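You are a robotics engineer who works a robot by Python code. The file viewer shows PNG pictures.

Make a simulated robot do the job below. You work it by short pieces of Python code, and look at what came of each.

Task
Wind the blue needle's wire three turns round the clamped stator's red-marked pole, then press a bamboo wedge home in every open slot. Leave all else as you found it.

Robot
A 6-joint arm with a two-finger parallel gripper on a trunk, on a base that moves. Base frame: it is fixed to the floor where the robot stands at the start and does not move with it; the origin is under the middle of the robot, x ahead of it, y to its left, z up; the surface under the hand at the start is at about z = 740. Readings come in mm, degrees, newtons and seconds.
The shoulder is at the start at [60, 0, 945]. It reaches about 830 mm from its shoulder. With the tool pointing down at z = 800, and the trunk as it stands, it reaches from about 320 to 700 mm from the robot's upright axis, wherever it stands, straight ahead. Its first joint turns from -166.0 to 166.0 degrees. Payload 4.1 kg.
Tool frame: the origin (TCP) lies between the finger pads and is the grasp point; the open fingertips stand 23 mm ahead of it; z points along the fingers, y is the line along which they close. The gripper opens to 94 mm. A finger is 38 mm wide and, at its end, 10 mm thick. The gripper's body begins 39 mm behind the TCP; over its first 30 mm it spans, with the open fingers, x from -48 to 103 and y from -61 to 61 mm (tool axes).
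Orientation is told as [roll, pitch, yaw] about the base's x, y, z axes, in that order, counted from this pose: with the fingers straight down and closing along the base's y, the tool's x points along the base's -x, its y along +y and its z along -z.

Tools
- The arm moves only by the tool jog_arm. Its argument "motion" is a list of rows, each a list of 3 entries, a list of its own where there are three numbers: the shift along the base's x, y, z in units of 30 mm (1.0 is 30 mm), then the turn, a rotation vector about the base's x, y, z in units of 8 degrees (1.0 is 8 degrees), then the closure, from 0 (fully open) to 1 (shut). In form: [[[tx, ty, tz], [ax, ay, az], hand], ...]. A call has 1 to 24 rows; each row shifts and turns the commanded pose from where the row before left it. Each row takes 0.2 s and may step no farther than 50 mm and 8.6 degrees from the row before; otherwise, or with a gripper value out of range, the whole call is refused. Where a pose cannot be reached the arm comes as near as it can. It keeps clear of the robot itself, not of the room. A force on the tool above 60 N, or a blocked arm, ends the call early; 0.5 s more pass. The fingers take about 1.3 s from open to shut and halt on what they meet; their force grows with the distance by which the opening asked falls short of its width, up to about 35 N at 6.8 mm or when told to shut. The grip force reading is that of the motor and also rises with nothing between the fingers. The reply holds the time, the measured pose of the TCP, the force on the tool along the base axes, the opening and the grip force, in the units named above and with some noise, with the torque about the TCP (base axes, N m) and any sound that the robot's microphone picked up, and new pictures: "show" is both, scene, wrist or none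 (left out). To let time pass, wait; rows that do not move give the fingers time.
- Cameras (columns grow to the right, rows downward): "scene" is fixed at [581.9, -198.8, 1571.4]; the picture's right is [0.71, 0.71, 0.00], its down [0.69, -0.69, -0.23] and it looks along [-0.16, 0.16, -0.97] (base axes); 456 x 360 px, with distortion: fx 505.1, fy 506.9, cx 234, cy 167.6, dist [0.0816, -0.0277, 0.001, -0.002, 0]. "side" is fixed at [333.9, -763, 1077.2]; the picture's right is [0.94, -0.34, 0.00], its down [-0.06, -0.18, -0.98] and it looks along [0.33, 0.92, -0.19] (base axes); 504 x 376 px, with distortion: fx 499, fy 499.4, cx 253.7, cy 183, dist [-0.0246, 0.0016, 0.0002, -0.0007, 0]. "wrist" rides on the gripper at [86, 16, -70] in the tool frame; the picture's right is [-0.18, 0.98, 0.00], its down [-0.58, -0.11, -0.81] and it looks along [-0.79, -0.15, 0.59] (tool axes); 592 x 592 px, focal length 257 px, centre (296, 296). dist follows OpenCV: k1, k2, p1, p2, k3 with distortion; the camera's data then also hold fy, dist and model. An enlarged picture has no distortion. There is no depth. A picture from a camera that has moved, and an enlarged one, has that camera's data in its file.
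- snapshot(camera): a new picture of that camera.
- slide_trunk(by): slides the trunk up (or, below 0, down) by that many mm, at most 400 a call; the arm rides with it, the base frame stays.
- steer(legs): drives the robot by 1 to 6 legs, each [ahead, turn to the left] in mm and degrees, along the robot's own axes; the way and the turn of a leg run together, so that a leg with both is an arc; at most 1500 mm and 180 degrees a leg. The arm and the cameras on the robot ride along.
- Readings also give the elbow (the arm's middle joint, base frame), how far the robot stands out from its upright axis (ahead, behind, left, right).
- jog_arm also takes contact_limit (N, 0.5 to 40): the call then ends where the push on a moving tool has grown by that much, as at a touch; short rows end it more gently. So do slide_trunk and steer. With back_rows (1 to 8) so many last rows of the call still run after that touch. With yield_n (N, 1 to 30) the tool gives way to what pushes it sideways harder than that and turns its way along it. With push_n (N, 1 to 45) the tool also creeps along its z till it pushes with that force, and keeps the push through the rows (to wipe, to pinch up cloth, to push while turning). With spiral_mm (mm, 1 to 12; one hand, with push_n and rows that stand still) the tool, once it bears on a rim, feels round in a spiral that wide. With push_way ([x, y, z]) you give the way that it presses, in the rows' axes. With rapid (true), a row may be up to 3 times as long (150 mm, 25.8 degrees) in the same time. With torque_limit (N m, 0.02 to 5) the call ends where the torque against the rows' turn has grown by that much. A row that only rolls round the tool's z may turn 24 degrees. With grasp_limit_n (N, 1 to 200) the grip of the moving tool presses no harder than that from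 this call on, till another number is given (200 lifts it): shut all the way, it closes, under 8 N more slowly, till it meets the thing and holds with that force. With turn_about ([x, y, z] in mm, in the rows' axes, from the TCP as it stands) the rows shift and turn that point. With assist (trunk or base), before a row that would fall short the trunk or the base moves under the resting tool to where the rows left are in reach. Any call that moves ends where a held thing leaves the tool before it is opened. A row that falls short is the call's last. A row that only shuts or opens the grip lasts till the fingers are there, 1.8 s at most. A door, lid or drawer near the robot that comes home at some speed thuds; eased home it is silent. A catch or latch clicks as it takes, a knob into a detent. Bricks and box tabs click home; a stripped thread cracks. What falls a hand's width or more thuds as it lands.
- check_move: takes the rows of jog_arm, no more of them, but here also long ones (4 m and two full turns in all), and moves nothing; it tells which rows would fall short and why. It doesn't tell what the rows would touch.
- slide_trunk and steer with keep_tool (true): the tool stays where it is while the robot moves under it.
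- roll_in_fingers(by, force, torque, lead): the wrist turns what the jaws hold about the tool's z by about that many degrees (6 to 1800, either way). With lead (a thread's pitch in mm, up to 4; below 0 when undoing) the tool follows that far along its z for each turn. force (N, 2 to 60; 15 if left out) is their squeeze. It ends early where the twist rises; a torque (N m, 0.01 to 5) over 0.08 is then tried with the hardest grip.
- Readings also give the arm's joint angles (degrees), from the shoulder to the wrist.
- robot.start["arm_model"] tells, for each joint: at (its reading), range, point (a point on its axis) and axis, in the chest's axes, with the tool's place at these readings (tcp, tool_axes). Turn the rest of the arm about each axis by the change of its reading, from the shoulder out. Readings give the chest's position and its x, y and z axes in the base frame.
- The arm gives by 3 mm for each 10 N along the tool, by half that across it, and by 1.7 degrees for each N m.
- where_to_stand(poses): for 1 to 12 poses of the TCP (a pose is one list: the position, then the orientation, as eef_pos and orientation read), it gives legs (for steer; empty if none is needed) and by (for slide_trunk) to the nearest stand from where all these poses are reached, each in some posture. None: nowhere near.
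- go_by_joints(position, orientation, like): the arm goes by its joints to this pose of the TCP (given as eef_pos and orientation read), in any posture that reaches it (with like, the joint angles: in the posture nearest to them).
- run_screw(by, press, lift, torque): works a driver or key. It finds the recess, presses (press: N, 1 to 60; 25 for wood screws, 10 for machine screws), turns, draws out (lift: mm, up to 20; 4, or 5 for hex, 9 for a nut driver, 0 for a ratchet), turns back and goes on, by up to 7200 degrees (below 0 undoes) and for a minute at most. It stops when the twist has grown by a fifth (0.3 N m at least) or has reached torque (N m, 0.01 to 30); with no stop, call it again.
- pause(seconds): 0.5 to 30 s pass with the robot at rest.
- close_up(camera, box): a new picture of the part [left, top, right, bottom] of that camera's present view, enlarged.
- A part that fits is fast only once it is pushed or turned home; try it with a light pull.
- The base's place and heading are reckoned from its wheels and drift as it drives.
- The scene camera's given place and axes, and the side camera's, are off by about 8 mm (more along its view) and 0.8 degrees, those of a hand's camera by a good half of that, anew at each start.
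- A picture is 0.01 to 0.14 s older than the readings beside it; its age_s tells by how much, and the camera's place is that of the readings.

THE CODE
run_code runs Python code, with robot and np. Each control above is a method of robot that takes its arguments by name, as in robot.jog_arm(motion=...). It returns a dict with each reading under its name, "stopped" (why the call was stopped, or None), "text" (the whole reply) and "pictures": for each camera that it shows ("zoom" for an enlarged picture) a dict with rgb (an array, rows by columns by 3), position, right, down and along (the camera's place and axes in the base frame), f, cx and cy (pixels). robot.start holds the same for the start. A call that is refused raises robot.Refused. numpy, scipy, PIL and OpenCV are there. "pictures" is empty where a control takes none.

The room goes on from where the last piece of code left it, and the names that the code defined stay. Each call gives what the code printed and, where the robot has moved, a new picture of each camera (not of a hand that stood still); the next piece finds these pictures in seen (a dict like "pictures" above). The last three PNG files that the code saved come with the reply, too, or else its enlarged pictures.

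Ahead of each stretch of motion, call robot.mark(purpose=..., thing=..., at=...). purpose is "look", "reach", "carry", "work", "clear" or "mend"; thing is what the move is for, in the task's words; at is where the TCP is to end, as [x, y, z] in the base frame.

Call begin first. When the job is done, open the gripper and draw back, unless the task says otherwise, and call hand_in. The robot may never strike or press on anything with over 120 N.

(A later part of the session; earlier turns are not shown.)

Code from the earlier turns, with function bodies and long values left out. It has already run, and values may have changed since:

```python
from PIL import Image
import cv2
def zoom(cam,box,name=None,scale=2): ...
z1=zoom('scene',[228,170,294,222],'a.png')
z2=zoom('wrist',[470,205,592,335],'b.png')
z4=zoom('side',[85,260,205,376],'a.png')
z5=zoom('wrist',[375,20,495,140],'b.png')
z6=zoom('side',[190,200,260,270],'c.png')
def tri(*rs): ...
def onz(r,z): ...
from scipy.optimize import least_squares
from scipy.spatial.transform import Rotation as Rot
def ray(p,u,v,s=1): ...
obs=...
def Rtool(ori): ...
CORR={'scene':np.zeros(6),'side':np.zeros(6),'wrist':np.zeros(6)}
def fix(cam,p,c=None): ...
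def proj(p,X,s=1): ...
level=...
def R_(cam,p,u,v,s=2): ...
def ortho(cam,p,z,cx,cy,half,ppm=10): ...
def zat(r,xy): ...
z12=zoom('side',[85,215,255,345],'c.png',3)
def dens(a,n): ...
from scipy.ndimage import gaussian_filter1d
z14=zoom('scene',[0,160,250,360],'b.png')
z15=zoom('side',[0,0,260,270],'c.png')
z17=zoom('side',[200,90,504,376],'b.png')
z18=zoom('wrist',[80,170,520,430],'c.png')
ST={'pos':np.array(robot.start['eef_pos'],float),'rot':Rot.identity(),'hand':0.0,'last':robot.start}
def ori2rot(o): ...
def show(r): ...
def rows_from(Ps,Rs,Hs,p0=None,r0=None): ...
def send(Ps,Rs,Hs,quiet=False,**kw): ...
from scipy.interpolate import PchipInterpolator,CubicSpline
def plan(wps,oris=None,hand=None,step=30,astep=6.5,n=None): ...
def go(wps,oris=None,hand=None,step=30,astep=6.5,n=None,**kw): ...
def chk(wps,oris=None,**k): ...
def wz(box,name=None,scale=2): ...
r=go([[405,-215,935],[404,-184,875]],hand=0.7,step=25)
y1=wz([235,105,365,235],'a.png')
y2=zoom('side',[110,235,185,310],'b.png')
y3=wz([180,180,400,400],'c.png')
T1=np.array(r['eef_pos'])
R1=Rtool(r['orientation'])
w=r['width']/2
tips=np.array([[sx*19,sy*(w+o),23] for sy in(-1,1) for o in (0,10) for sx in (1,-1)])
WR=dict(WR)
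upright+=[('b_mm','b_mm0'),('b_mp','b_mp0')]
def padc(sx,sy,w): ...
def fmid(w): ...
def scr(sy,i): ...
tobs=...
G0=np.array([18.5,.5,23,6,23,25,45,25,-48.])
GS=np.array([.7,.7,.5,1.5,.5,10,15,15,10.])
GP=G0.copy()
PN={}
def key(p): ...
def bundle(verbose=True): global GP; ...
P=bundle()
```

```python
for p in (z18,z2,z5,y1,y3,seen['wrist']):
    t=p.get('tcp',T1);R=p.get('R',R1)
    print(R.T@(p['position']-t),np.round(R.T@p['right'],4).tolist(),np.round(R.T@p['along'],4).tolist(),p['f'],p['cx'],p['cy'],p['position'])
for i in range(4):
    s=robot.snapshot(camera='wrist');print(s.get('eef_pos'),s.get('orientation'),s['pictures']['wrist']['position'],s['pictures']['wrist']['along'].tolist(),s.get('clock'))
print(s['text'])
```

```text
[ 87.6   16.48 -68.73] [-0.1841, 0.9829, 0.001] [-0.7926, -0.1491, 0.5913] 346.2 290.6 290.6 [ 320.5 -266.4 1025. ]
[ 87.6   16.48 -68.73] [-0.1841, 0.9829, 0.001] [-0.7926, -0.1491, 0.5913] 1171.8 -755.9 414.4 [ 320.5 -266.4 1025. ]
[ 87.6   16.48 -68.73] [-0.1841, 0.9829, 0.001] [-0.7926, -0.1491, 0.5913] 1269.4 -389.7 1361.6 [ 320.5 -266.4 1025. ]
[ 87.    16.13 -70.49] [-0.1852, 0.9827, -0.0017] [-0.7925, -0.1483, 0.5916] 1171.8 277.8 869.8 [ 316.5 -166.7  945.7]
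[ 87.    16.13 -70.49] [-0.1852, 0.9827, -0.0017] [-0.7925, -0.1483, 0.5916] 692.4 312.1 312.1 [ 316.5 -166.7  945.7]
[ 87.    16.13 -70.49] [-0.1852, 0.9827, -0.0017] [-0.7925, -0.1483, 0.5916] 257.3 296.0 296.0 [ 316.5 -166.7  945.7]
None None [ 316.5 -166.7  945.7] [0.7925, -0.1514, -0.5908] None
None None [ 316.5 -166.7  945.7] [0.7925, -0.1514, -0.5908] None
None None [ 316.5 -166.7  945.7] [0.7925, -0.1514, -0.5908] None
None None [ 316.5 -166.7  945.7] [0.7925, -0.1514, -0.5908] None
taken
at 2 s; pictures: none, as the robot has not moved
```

```python
C0=np.array([87.3,16.3,-69.6])
rt=np.array([-0.1846,0.9828,0.0]);al=np.array([-0.7926,-0.1489,0.5913]);rt/=np.linalg.norm(rt);al-=rt*(al@rt);al/=np.linalg.norm(al)
BT=np.stack([rt,np.cross(al,rt),al],1)
def toolpose(p):
    B=np.stack([p['right'],p['down'],p['along']],1);U,_,V=np.linalg.svd(B@BT.T);R=U@V
    return p['position']-R@C0,R
for p in (z2,z5,z18,WR,y1,y3): p['tcp'],p['R']=toolpose(p)
for p in (z12,z17,z15): p['tcp']=z2['tcp'];p['R']=z2['R']
y2['tcp']=y1['tcp'];y2['R']=y1['R']
def wz(box,name=None,scale=2):
    p=zoom('wrist',box,name,scale);p['tcp'],p['R']=toolpose(p);return p
PN.clear()
P=bundle()
for n in P: print(n,P[n],tri(*[ray(fix(o[0],o[1]),*o[2:]) for o in obs[n]])[1])
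for o in tobs: print(o[0],proj(fix(o[0],o[1]),o[1]['tcp']+o[1]['R']@o[5](GP),o[4])-o[2:4])
```

```text
cost 41.95034319284642 {'scene': array([-3.66, -3.39, 10.2 ,  0.07,  0.4 ,  1.46]), 'side': array([ 2.05,  1.22,  8.96,  0.14,  0.04, -0.12]), 'wrist': array([ 1.94,  4.07,  1.72, -0.8 ,  0.22, -0.08])} [ 18.08   1.03  22.85   6.54  23.19  26.37  39.49  21.68 -48.49] {(np.float64(403.79), np.float64(-183.29), np.float64(876.16)): array([-0.15, -0.16, -0.22, -0.05, -0.01,  0.03]), (np.float64(407.8), np.float64(-282.85), np.float64(955.43)): array([ 0.35,  0.19,  0.48,  0.17,  0.01, -0.07])}
ntop [ 407.59 -184.23  830.65] [0.2, 0.8, 0.4, 0.5, 0.2]
nhole [ 407.65 -184.18  763.06] [0.2, 0.8, 0.2, 0.6]
b_mm [ 392.68 -198.62  763.25] [0.5, 1.0, 0.2, 0.4]
b_mp [ 393.19 -169.19  763.04] [0.3, 1.1, 0.1, 0.7]
b_pm [ 422.02 -199.19  762.99] [0.2, 0.8, 0.2, 0.5]
b_pp [ 422.55 -169.8   762.88] [0.2, 0.2, 0.3]
b_pm0 [ 422.19 -199.39  741.54] [0.2, 0.5, 0.4]
postA [ 507.63 -104.9   879.08] [0.3, 0.7, 0.6]
postB [507.88 -88.09 879.04] [0.2, 0.8, 0.7]
anchor [558.13 -97.39 881.04] [0.1, 0.3, 0.3]
hub [568.26 -97.68 892.74] [0.0, 0.0]
w3 [543.01 -42.29 894.4 ] [0.1, 0.1]
w4 [569.47 -36.72 894.31] [0.2, 0.9, 0.9]
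w5 [595.85 -43.22 894.35] [0.1, 0.8, 0.8]
w6 [616.73 -60.47 894.35] [0.2, 0.6, 0.6]
w12 [ 540.81 -152.4   894.36] [0.1, 0.1]
w11 [ 567.02 -158.95  894.26] [0.0, 0.0]
r0 [377.87  30.81 783.49] [0.1, 0.1]
r1 [413.59  30.15 783.55] [0.1, 0.1]
r2 [449.39  29.34 783.56] [0.0, 0.0]
r3 [485.27  28.62 783.62] [0.1, 0.1]
rk_mm [357.2   15.71 761.2 ] [0.1, 0.1]
rk_pm [505.79  13.09 761.2 ] [0.0, 0.0]
rk_pm0 [505.99  13.41 741.66] [0.1, 0.1]
rk_mp [357.52  45.65 761.27] [0.0, 0.0]
b_mm0 [ 392.43 -198.84  741.67] [0.6, 0.8, 0.3]
b_mp0 [ 393.04 -169.15  741.58] [0.6, 0.6]
jar [ 478.98 -344.49  891.06] [0.3, 0.3, 0.5]
sheet [ 584.87 -227.35  745.99] [0.6, 0.6]
wrist [ 0.79 -0.08]
wrist [-1.84  1.82]
wrist [-0.89  2.55]
wrist [ 2.07 -2.05]
wrist [-0.62  1.95]
wrist [-0.58 -0.42]
wrist [ 0.89 -5.77]
side [ 1.65 -6.32]
side [1.03 3.44]
wrist [0.01 0.25]
wrist [ 0.08 -0.81]
wrist [0.06 0.3 ]
wrist [0.02 0.15]
at 2 s; pictures: none, as the robot has not moved
```

```python
def bundle(ps=(.8,.8,.8,.2,.2,.2)):
    global GP
    names=list(obs)
    X0=np.array([tri(*[ray(fix(o[0],o[1]),*o[2:]) for o in obs[n]])[0] for n in names])
    cams=['scene','side','wrist']
    sig={'scene':[4,4,8,.6,.6,.6],'side':[4,4,8,.6,.6,.6],'wrist':[2.3,2.3,4,.4,.4,.4]}
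    keys=sorted({key(o[1]) for n in names for o in obs[n] if o[0]=='wrist'}|{key(o[1]) for o in tobs})
    nk=len(keys)
    O=[(i,o) for i,n in enumerate(names) for o in obs[n]]
    def loc(o):
        p=o[1];B=np.stack([p['right'],p['down'],p['along']],1);return B,B.T@ray(p,*o[2:5])[1],(keys.index(key(p)) if key(p) in keys else -1)
    OB=[loc(o) for i,o in O];TB=[loc(o) for o in tobs]
    idx={n:i for i,n in enumerate(names)}
    def res(x):
        C={c:x[6*i:6*i+6] for i,c in enumerate(cams)};RC={c:Rot.from_rotvec(np.radians(C[c][3:])).as_matrix() for c in cams}
        g=x[18:27];pn=x[27:27+6*nk].reshape(-1,6);X=x[27+6*nk:].reshape(-1,3)
        RP=Rot.from_rotvec(np.radians(pn[:,3:])).as_matrix()
        r=[C[c]/sig[c] for c in cams]+[(g-G0)/GS,(pn/ps).ravel()]
        for (i,o),(B,l,k) in zip(O,OB):
            oo=o[1]['position']+B@C[o[0]][:3];d=B@RC[o[0]]@l
            if o[0]=='wrist':
                t=o[1]['tcp'];oo=t+RP[k]@(oo-t)+pn[k,:3];d=RP[k]@d
            e=X[i]-oo;r.append((e-(e@d)*d)/0.15)
        for o,(B,l,k) in zip(tobs,TB):
            oo=o[1]['position']+B@C[o[0]][:3];d=B@RC[o[0]]@l;v=o[1]['R']@o[5](g)
            if o[0]!='wrist': v=RP[k]@v+pn[k,:3]
            e=o[1]['tcp']+v-oo;r.append((e-(e@d)*d)/(0.25 if o[0]=='wrist' else .3))
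        for gg in level:
            zs=X[[idx[n] for n in gg],2]; r.append((zs-zs.mean())/0.15)
        for a,b in upright: r.append((X[idx[a]]-X[idx[b]])[:2]/0.3)
        return np.concatenate(r)
    s=least_squares(res,np.r_[np.concatenate([CORR[c] for c in cams]),GP,np.zeros(6*nk),X0.ravel()],loss='soft_l1',max_nfev=60)
    for i,c in enumerate(cams): CORR[c]=s.x[6*i:6*i+6]
    GP=s.x[18:27];PN.clear()
    for k,v in zip(keys,s.x[27:27+6*nk].reshape(-1,6)): PN[k]=v
    print('cost',s.cost,CORR,GP);[print(np.array(k),v) for k,v in PN.items()]
    return dict(zip(names,s.x[27+6*nk:].reshape(-1,3)))
P=bundle()
for n in P: print(n,P[n])
```

```text
cost 49.37879827663848 {'scene': array([-3.48, -3.49,  9.19,  0.08,  0.39,  1.4 ]), 'side': array([ 2.86,  0.59,  7.93,  0.1 , -0.02, -0.14]), 'wrist': array([ 1.87,  4.19,  1.65, -0.79,  0.27, -0.18])} [ 18.1    1.02  22.71   6.4   23.35  26.27  39.54  21.7  -48.59]
[ 403.79 -183.29  876.16] [-0.26 -0.11 -0.67 -0.06 -0.02  0.07]
[ 407.8  -282.85  955.43] [ 0.32  0.08  0.84  0.18  0.05 -0.11]
ntop [ 407.49 -184.18  830.52]
nhole [ 407.54 -184.18  762.81]
b_mm [ 392.57 -198.65  762.98]
b_mp [ 393.03 -169.19  762.78]
b_pm [ 421.95 -199.17  762.72]
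b_pp [ 422.43 -169.76  762.59]
b_pm0 [ 422.13 -199.41  741.24]
postA [ 507.65 -104.66  879.09]
postB [507.85 -87.85 879.05]
anchor [558.18 -97.12 881.06]
hub [568.33 -97.39 892.76]
w3 [542.96 -41.94 894.4 ]
w4 [569.46 -36.35 894.32]
w5 [595.89 -42.82 894.35]
w6 [616.82 -60.08 894.35]
w12 [ 540.9  -152.22  894.39]
w11 [ 567.16 -158.75  894.3 ]
r0 [377.43  31.16 783.17]
r1 [413.22  30.54 783.24]
r2 [449.09  29.77 783.25]
r3 [485.04  29.08 783.31]
rk_mm [356.74  16.01 760.84]
rk_pm [505.61  13.49 760.87]
rk_pm0 [505.83  13.89 741.3 ]
rk_mp [357.03  46.01 760.9 ]
b_mm0 [ 392.3  -198.91  741.38]
b_mp0 [ 392.86 -169.16  741.29]
jar [ 479.23 -344.64  891.22]
sheet [ 585.83 -227.18  744.94]
at 2 s; pictures: none, as the robot has not moved
```

```python
robot.mark(purpose='reach',thing='blue needle',at=[407.5,-184.2,832])
r=go([[407,-184.2,858],[407.5,-184.2,832]],step=12)
a=wz([215,180,375,340],'a.png');b=zoom('side',[90,255,210,376],'b.png')
```

```text
t 3.2 pos [407.8, -183.3, 831.7] ori [-0.2, 0.0, 0.0] F [-0.8, 1.0, 0.3] w 28.4 g 0.1 stop None J [27.7, 18.8, 0.0, 117.8, -0.3, 43.3, -27.5] trunk [-375.0, 215.0]
   ["joints allow a turn about the tool's z of: [200.0, -140.0]"]
at 3 s; pictures: scene, wrist, side, a.png, b.png
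```

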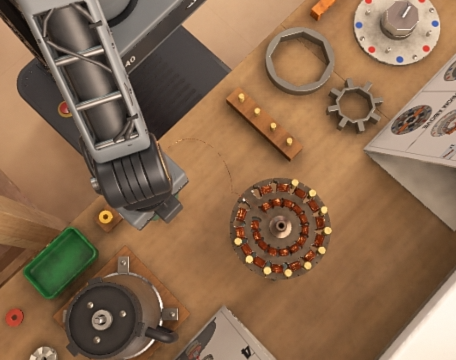

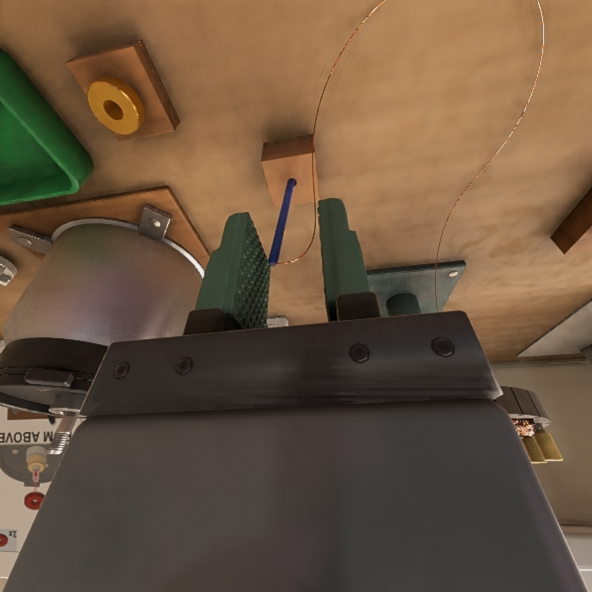

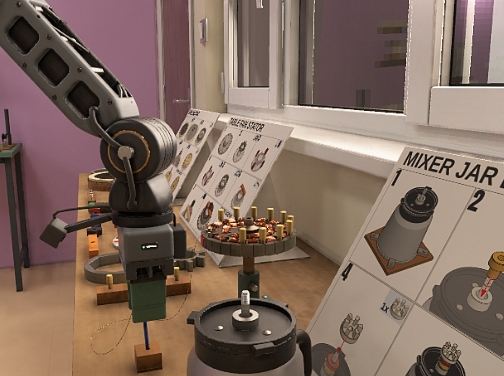

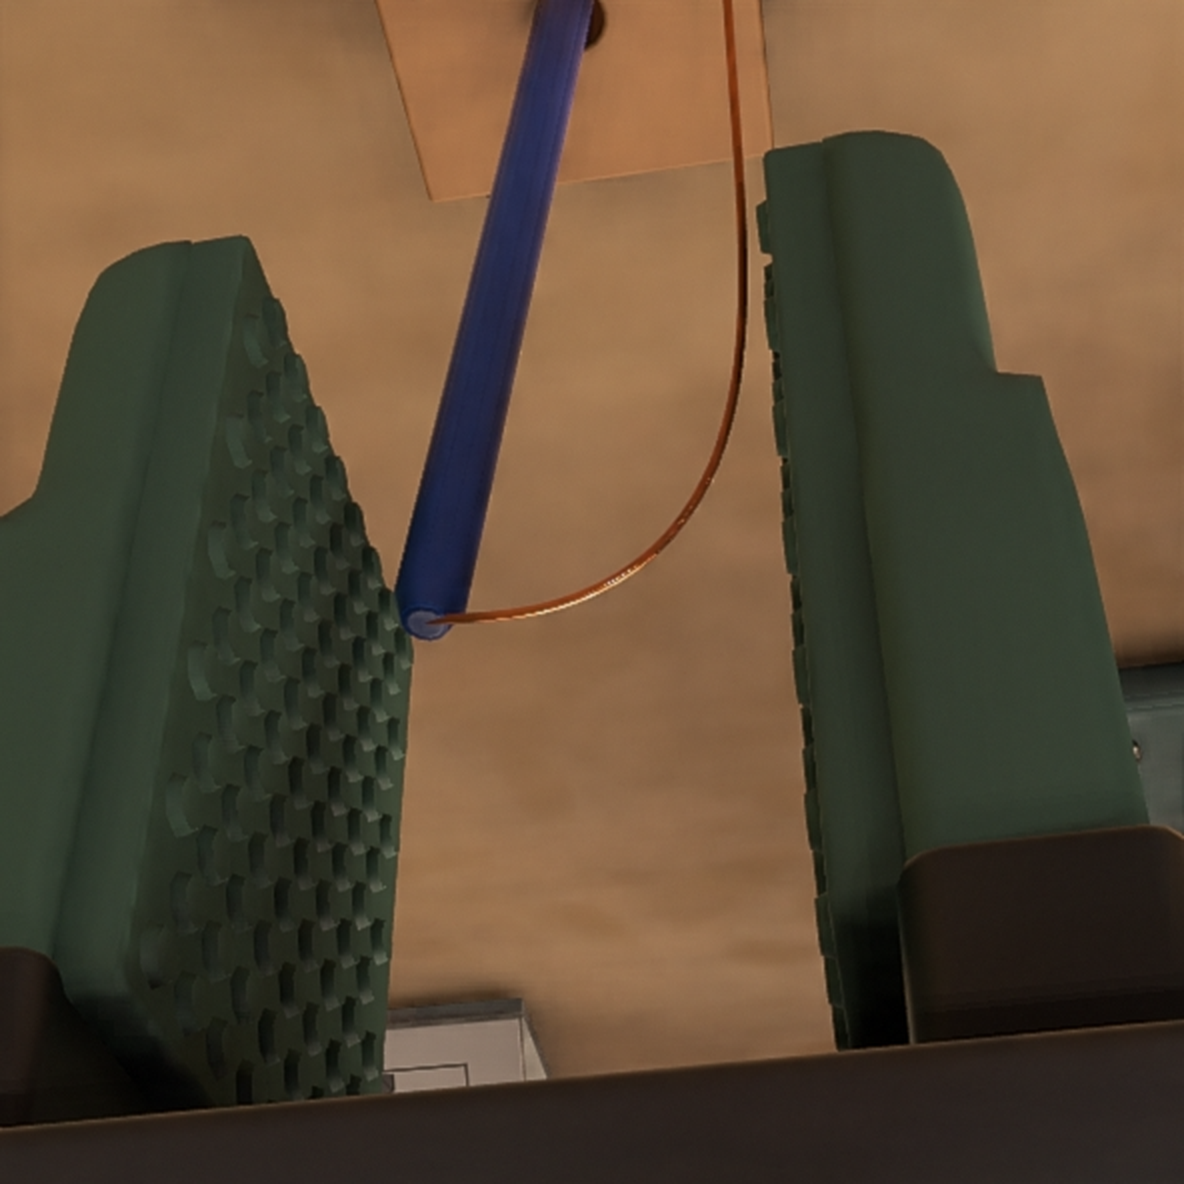

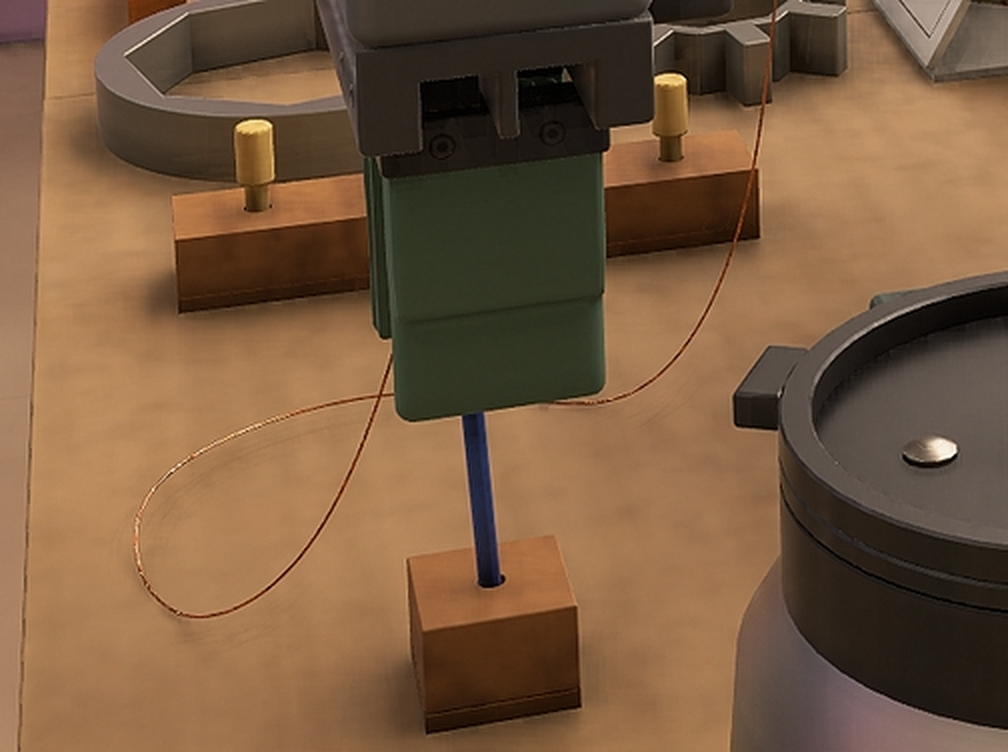

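```python
def grip(h,**kw):
    return send([ST['pos']],[ST['rot']],[h],**kw)
r=grip(1.0)
a=wz([215,150,375,310],'a.png')
robot.mark(purpose='carry',thing='blue needle',at=[407.5,-184.2,880])
r=go([[407.5,-184.2,880]],step=12)
b=wz([195,110,395,310],'b.png');c=zoom('side',[80,220,260,376],'c.png')
```

```text
t 4.2 pos [407.7, -183.2, 831.6] ori [-0.2, 0.0, 0.0] F [0.3, -0.1, 0.7] w 3.2 g 35.1 stop None J [27.7, 18.8, 0.0, 117.8, -0.2, 43.3, -27.5] trunk [-375.0, 215.0]
   ['mean force: [0.02, 0.22, -0.14]', "joints allow a turn about the tool's z of: [200.0, -140.0]"]
t 6.0 pos [406.9, -183.6, 880.3] ori [-0.2, 0.0, 0.0] F [0.4, -0.3, 0.1] w 3.2 g 35.4 stop None J [27.7, 13.4, 0.0, 115.5, -0.2, 51.0, -27.5] trunk [-375.0, 215.0]
   ["joints allow a turn about the tool's z of: [200.0, -140.0]"]
at 6 s; pictures: scene, wrist, side, a.png, b.png, c.png
```

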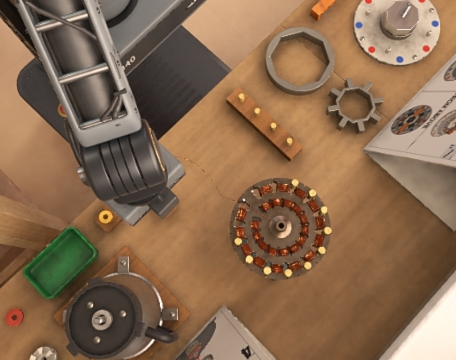

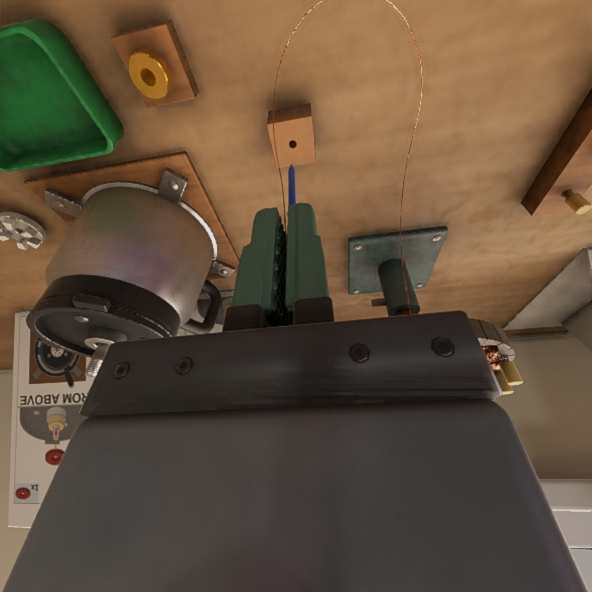

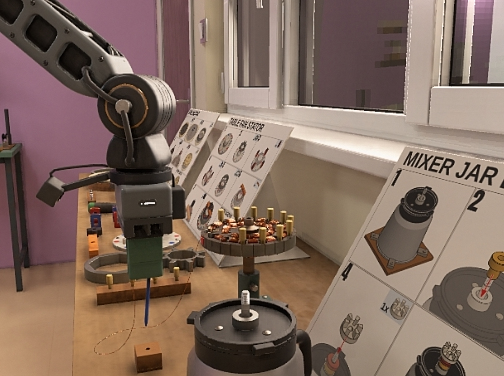

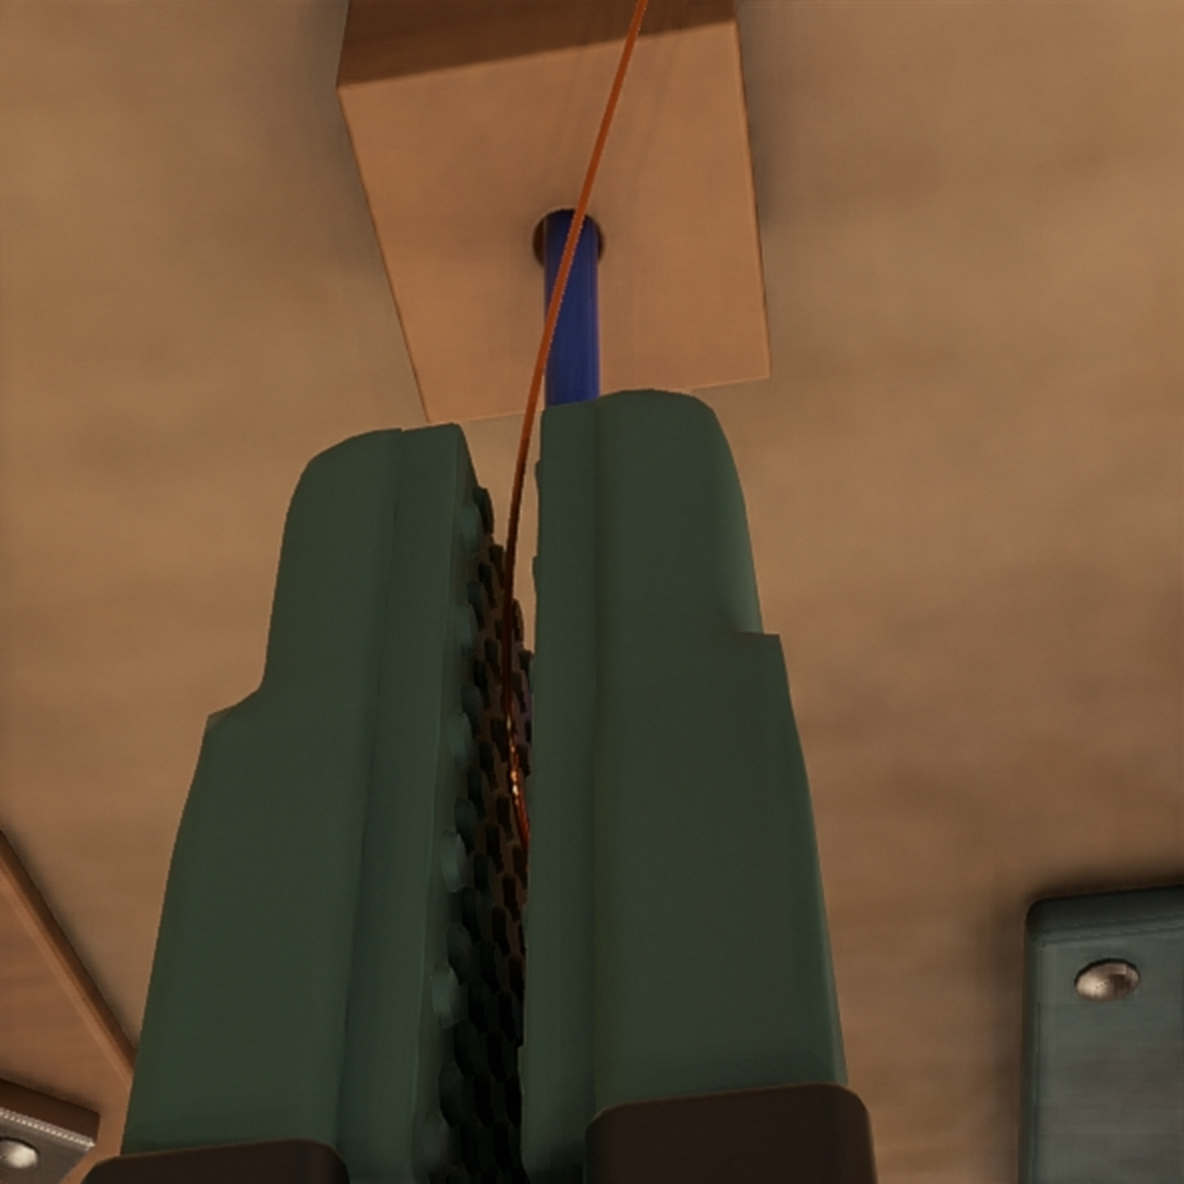

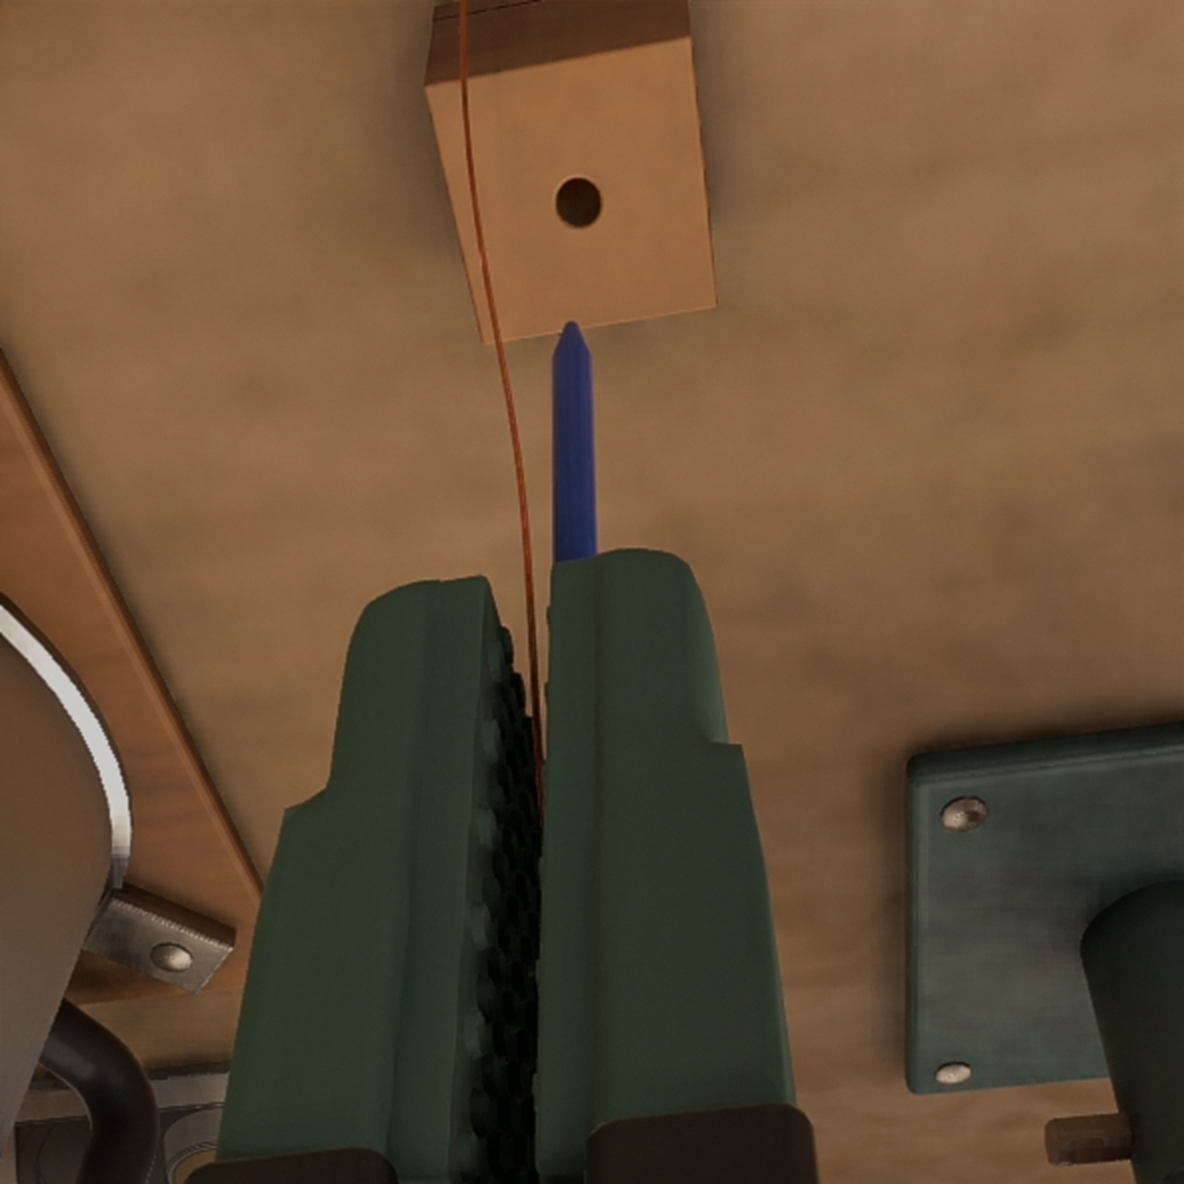

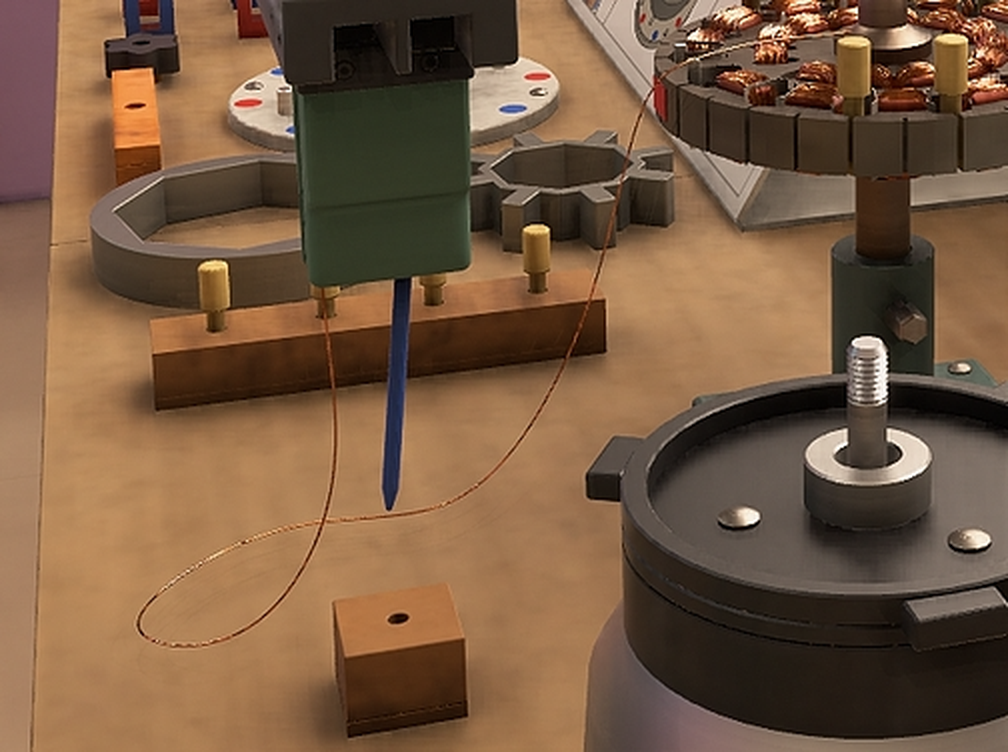

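```python
poses=[[340,-152,1310,0,0,0],[505,-90,1330,0,0,0],[510,350,900,0,0,0],[300,130,1170,0,0,0],[510,-480,960,0,0,0],[340,-150,850,0,0,0],[377,31,795,0,0,0]]
print(robot.where_to_stand(poses=poses)['text'])
for p in poses: print(p,robot.where_to_stand(poses=[p])['text'])
a=zoom('scene',[205,165,275,225],'a.png');b=zoom('side',[180,205,250,275],'b.png')
```

```text
legs: [[75.0, 0.0]]
by: 200.0
[340, -152, 1310, 0, 0, 0] legs: []
by: 200.0
[505, -90, 1330, 0, 0, 0] legs: [[75.0, 0.0]]
by: 200.0
[510, 350, 900, 0, 0, 0] legs: [[0.0, 45.0], [106.1, 0.0], [0.0, -45.0]]
by: 0.0
[300, 130, 1170, 0, 0, 0] legs: []
by: 0.0
[510, -480, 960, 0, 0, 0] legs: [[0.0, -26.6], [167.7, 0.0], [0.0, 26.6]]
by: 100.0
[340, -150, 850, 0, 0, 0] legs: []
by: 0.0
[377, 31, 795, 0, 0, 0] legs: []
by: 0.0
at 6 s; pictures: scene, wrist, side, a.png, b.png
```

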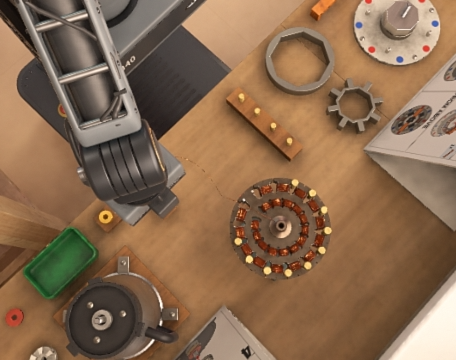

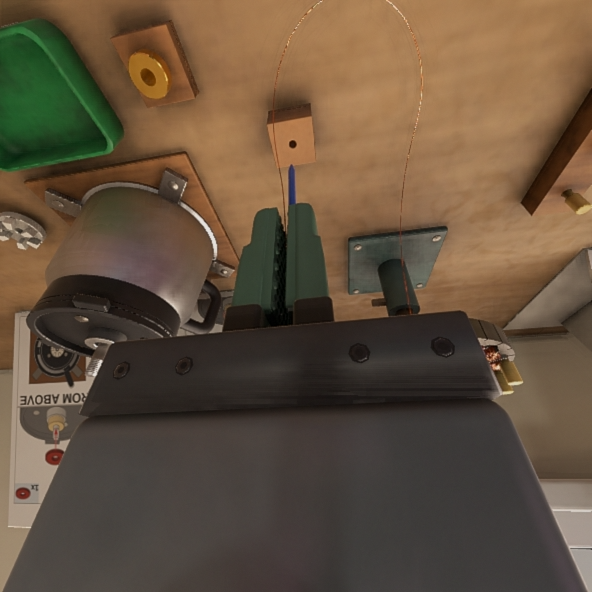

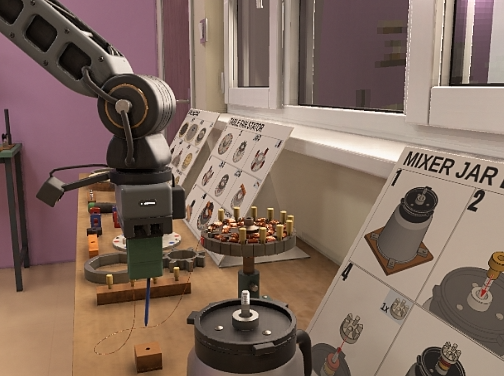

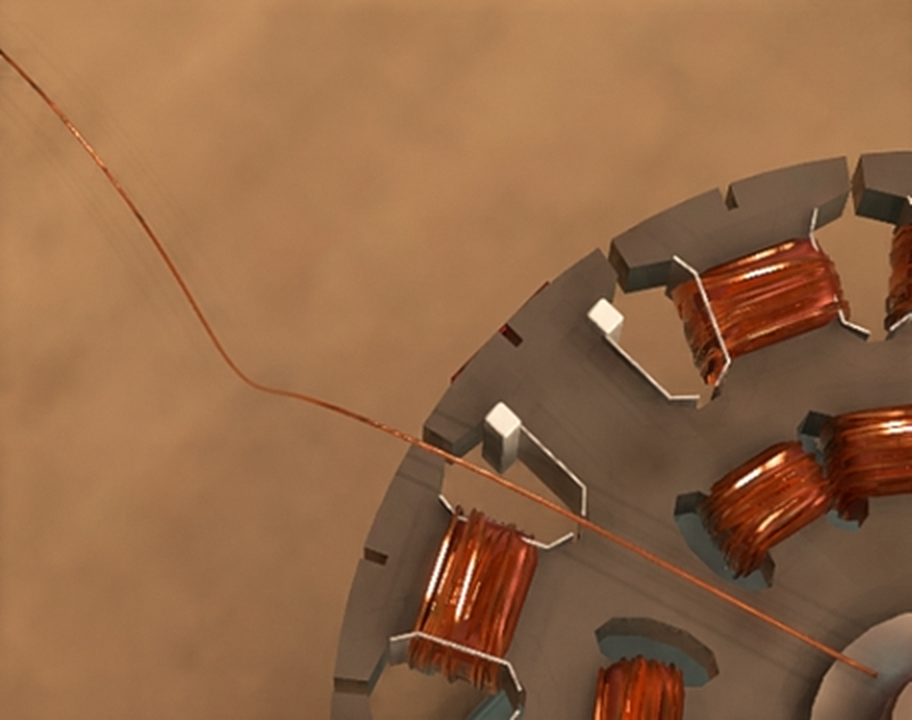

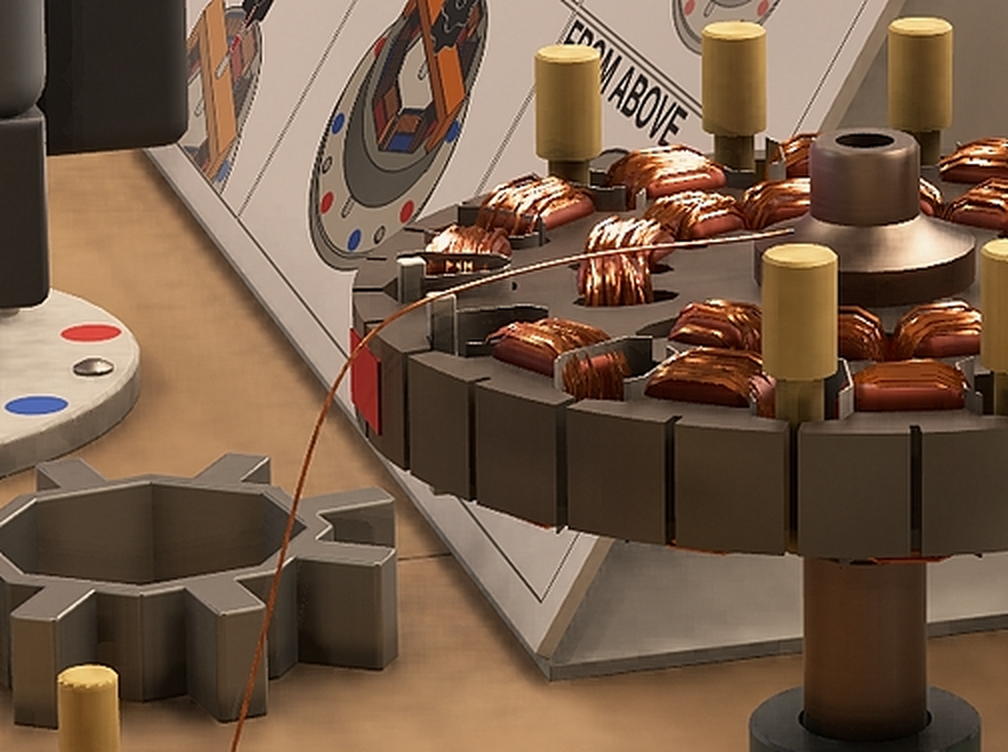

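```python
def trace(c1,p1,pts1,s1,c2,p2,pts2,s2,n=200,sm=2):
    A=[R_(c1,p1,*p,s1) for p in dens(np.array(pts1,float),n)];B=[R_(c2,p2,*p,s2) for p in dens(np.array(pts2,float),n)]
    da=np.array([a[1] for a in A]);db=np.array([b[1] for b in B]);base=A[0][0]-B[0][0]
    nn=np.cross(da[:,None],db[None]);D=np.abs(nn@base)/np.linalg.norm(nn,axis=2)
    C=np.full(D.shape,1e9);C[0,0]=0
    for i in range(n):
        for j in range(n):
            if i or j: C[i,j]=D[i,j]+min(C[i-1,j] if i else 1e9,C[i,j-1] if j else 1e9,C[i-1,j-1] if i and j else 1e9)
    e=[(C[n-1,j]/(n+j),n-1,j) for j in range(n//2,n)]+[(C[i,n-1]/(n+i),i,n-1) for i in range(n//2,n)]
    _,i,j=min(e);path=[]
    while i or j:
        path.append((i,j));k=np.argmin([C[i-1,j-1] if i and j else 1e9,C[i-1,j] if i else 1e9,C[i,j-1] if j else 1e9]);i,j=[(i-1,j-1),(i-1,j),(i,j-1)][k]
    W=np.array([tri(A[i],B[j])[0] for i,j in path[::-1]])
    return gaussian_filter1d(W,sm,axis=0,mode='nearest')
def statorframe():
    ws=np.array([P[k] for k in ('w3','w4','w5','w6','w11','w12')]);ang=np.radians([-2.5,-3.5,-4.5,-5.5,3.5,2.5])*360/14
    def f(x): return (np.c_[x[0]-x[2]*np.cos(ang+x[3]),x[1]-x[2]*np.sin(ang+x[3])]-ws[:,:2]).ravel()
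    s=least_squares(f,[568,-97,62,0]);print('stator',s.x[:3],np.degrees(s.x[3]),np.abs(s.fun).max())
    th=s.x[3];U=np.array([-np.cos(th),-np.sin(th),0]);V=np.array([-np.sin(th),np.cos(th),0])
    top=np.mean([tri(R_('scene',z1,*a),R_('wrist',z2,*b))[0][2] for a,b in [((128,421),(562,359)),((119,436),(535,369)),((332,218),(925,319)),((346,207),(945,320))]])
    return np.array([s.x[0],s.x[1],(P['postA'][2]+P['postB'][2])/2-5.5]),np.stack([U,V,[0,0,1]]),s.x[2]
SC,SB,RW=statorframe();print(SC,SB)
def L(X): return (np.array(X)-SC)@SB.T
def Wd(l): return SC+np.array(l,float)@SB
W1=trace('scene',a,[(877,674),(800,633),(700,580),(600,529),(500,480),(420,443),(350,413),(300,396),(265,388),(240,373),(215,340),(180,280),(140,218),(100,162),(50,103),(0,50)],2,
 'side',b,[(795,231),(720,239),(640,249),(560,262),(490,277),(430,296),(385,320),(352,357),(325,412),(303,480),(283,560),(262,645),(235,750)],2)
print(L(W1)[::8]);print(L(P['anchor']),L(P['postA']),L(P['postB']))
W0=trace('scene',z1,[(648,707),(500,592),(350,476),(250,400),(170,338),(125,303),(103,289),(130,287),(160,255),(178,200),(186,130),(180,50),(171,0)],2,'side',z6,[(686,286),(600,296),(500,311),(420,329),(350,347),(290,369),(245,396),(208,435),(182,495),(168,570),(160,660),(152,750)],2)
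print(L(W0)[::8])
```

```text
stator [568.37 -97.51  61.2 ] -1.0210070358534393 0.1572783920717029
[568.37 -97.51 873.57] [[-1.    0.02  0.  ]
 [ 0.02  1.    0.  ]
 [ 0.    0.    1.  ]]
[[ 10.9    0.12   7.33]
 [ 15.18  -1.19   7.65]
 [ 19.94  -2.62   7.99]
 [ 24.69  -4.05   8.31]
 [ 29.47  -5.49   8.58]
 [ 34.33  -6.92   8.77]
 [ 39.07  -8.42   8.94]
 [ 43.77  -9.96   9.07]
 [ 48.67 -11.45   9.02]
 [ 53.31 -13.06   9.  ]
 [ 58.17 -14.61   8.67]
 [ 63.   -16.21   8.07]
 [ 67.7  -17.78   7.04]
 [ 71.68 -18.94   5.01]
 [ 74.86 -19.7    1.91]
 [ 77.25 -20.09  -1.84]
 [ 79.13 -20.29  -5.93]
 [ 80.7  -20.37 -10.2 ]
 [ 82.05 -20.36 -14.59]
 [ 83.3  -20.34 -19.02]
 [ 84.44 -20.21 -23.54]
 [ 85.59 -20.06 -28.06]
 [ 86.72 -19.85 -32.61]
 [ 87.9  -19.68 -37.14]
 [ 89.11 -19.46 -41.69]
 [ 90.28 -19.15 -46.28]]
[10.2   0.2   7.48] [60.59 -8.23  5.52] [60.68  8.59  5.48]
[[ 11.19   0.15   7.15]
 [ 14.78  -0.22   7.15]
 [ 18.74  -0.64   7.18]
 [ 22.72  -1.07   7.19]
 [ 26.72  -1.5    7.17]
 [ 30.73  -1.92   7.09]
 [ 34.73  -2.34   6.92]
 [ 38.77  -2.73   6.62]
 [ 42.79  -3.12   6.22]
 [ 46.79  -3.5    5.77]
 [ 50.83  -3.86   5.27]
 [ 54.92  -4.24   4.7 ]
 [ 58.96  -4.69   4.1 ]
 [ 63.27  -5.1    3.11]
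 [ 67.45  -5.38   1.69]
 [ 71.14  -5.25  -0.4 ]
 [ 74.53  -5.13  -3.11]
 [ 77.24  -5.15  -6.44]
 [ 79.2   -5.   -10.38]
 [ 80.41  -4.32 -14.83]
 [ 81.13  -3.65 -19.45]
 [ 81.72  -3.02 -24.1 ]
 [ 82.23  -2.4  -28.78]
 [ 82.65  -1.67 -33.54]
 [ 82.81  -0.47 -38.53]
 [ 83.02   0.62 -43.49]
 [ 83.42   1.43 -48.31]]
at 6 s; pictures: none, as the robot has not moved
```

```python
a=wz([255,0,465,320],'a.png');b=zoom('side',[85,225,215,365],'b.png',3);c=zoom('scene',[165,135,255,215],'c.png')
```

```text
at 6 s; pictures: a.png, b.png, c.png
```

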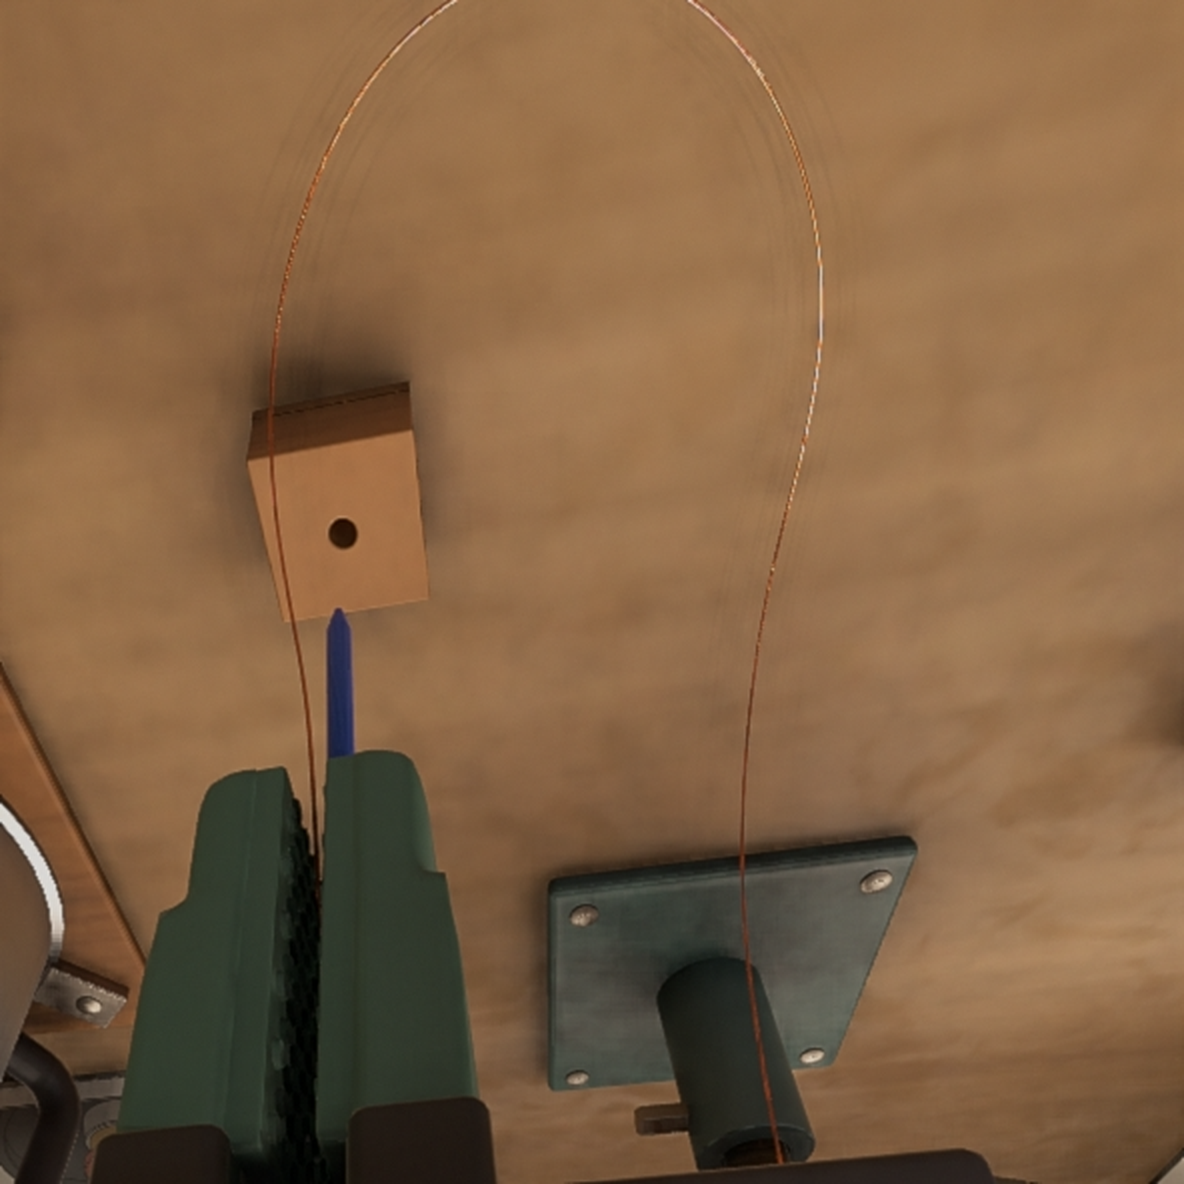

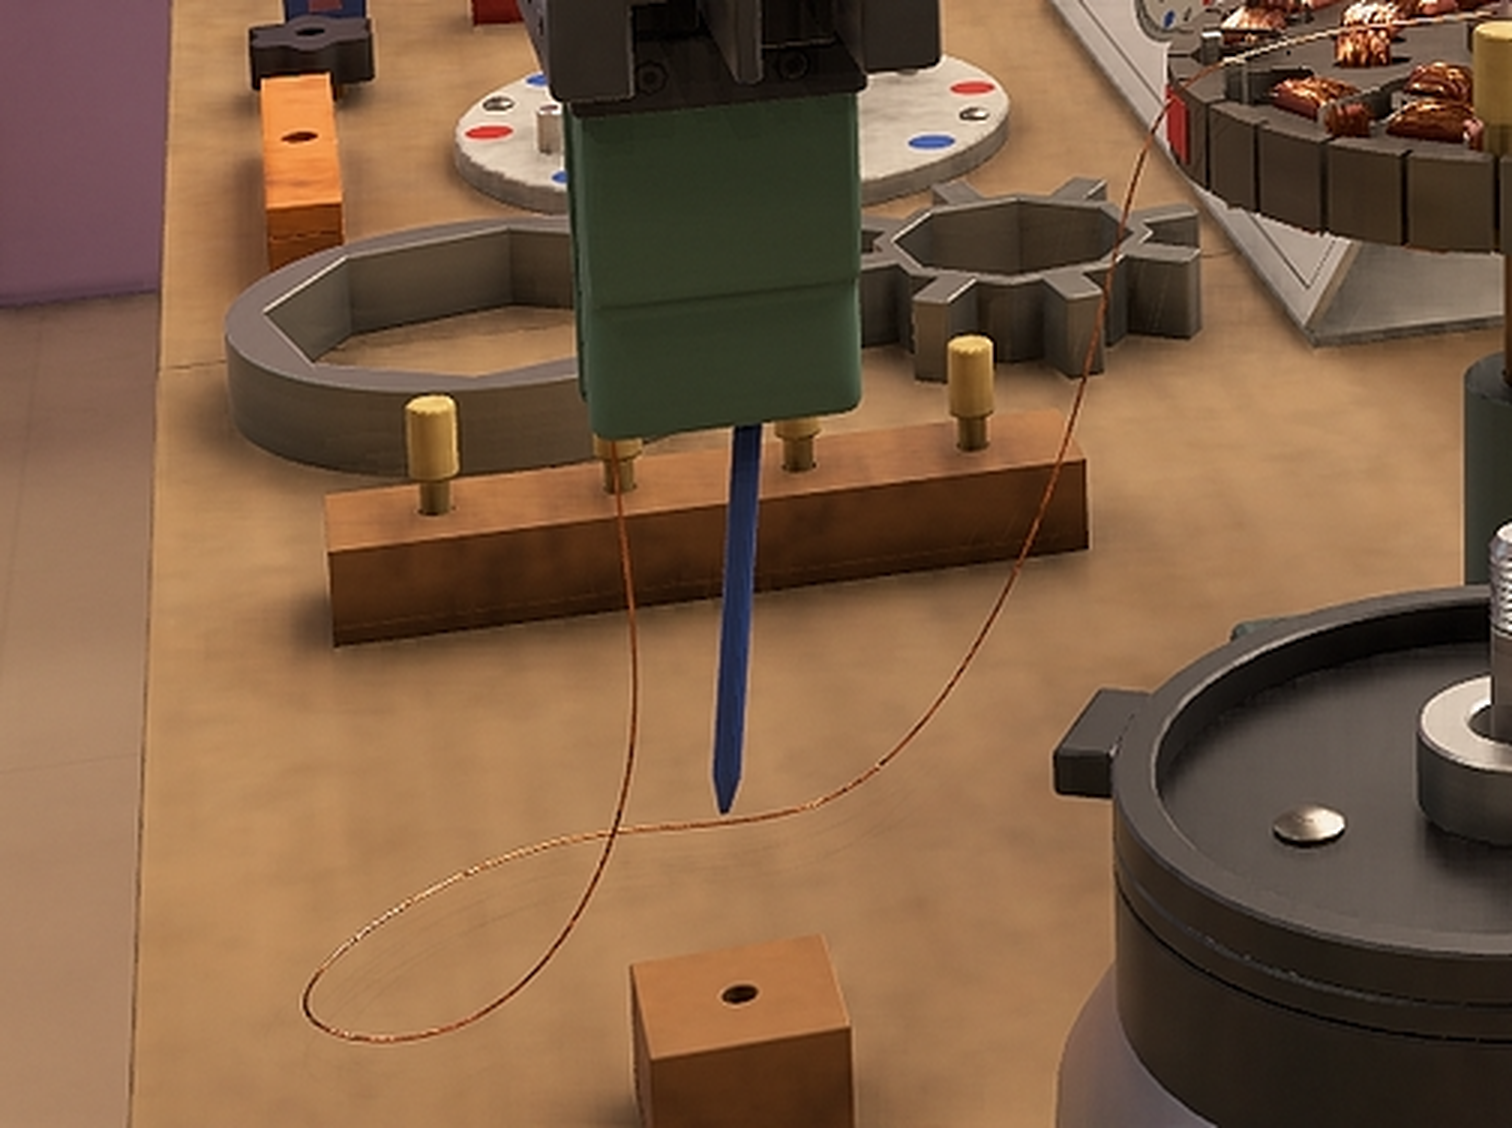

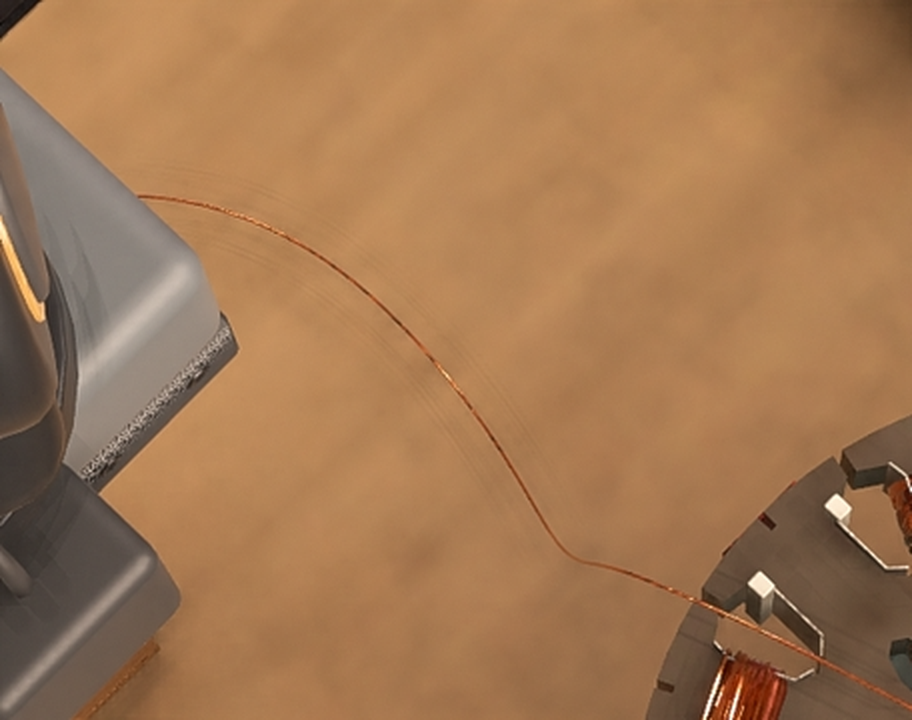

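```python
hs=zoom('side',[25,120,205,300],'a.png',3)
hw=wz([0,0,592,592]);T,R=hw['tcp'],hw['R']
im=np.array(Image.open('a.png'))
for yy,col in ((-48,(255,255,0)),(0,(0,255,255))):
    for xx in range(-60,121,20):
        for zz in range(-160,41,20):
            q=proj(fix('side',hs),T+R@np.array([xx,yy,zz]),3).astype(int);cv2.circle(im,tuple(map(int,q)),3,col,-1)
            if zz==40 or xx==-60: cv2.putText(im,f'{xx},{zz}',tuple(map(int,q+[4,14])),0,.45,col,1)
Image.fromarray(im).save('a.png')
```

```text
at 6 s; pictures: a.png
```

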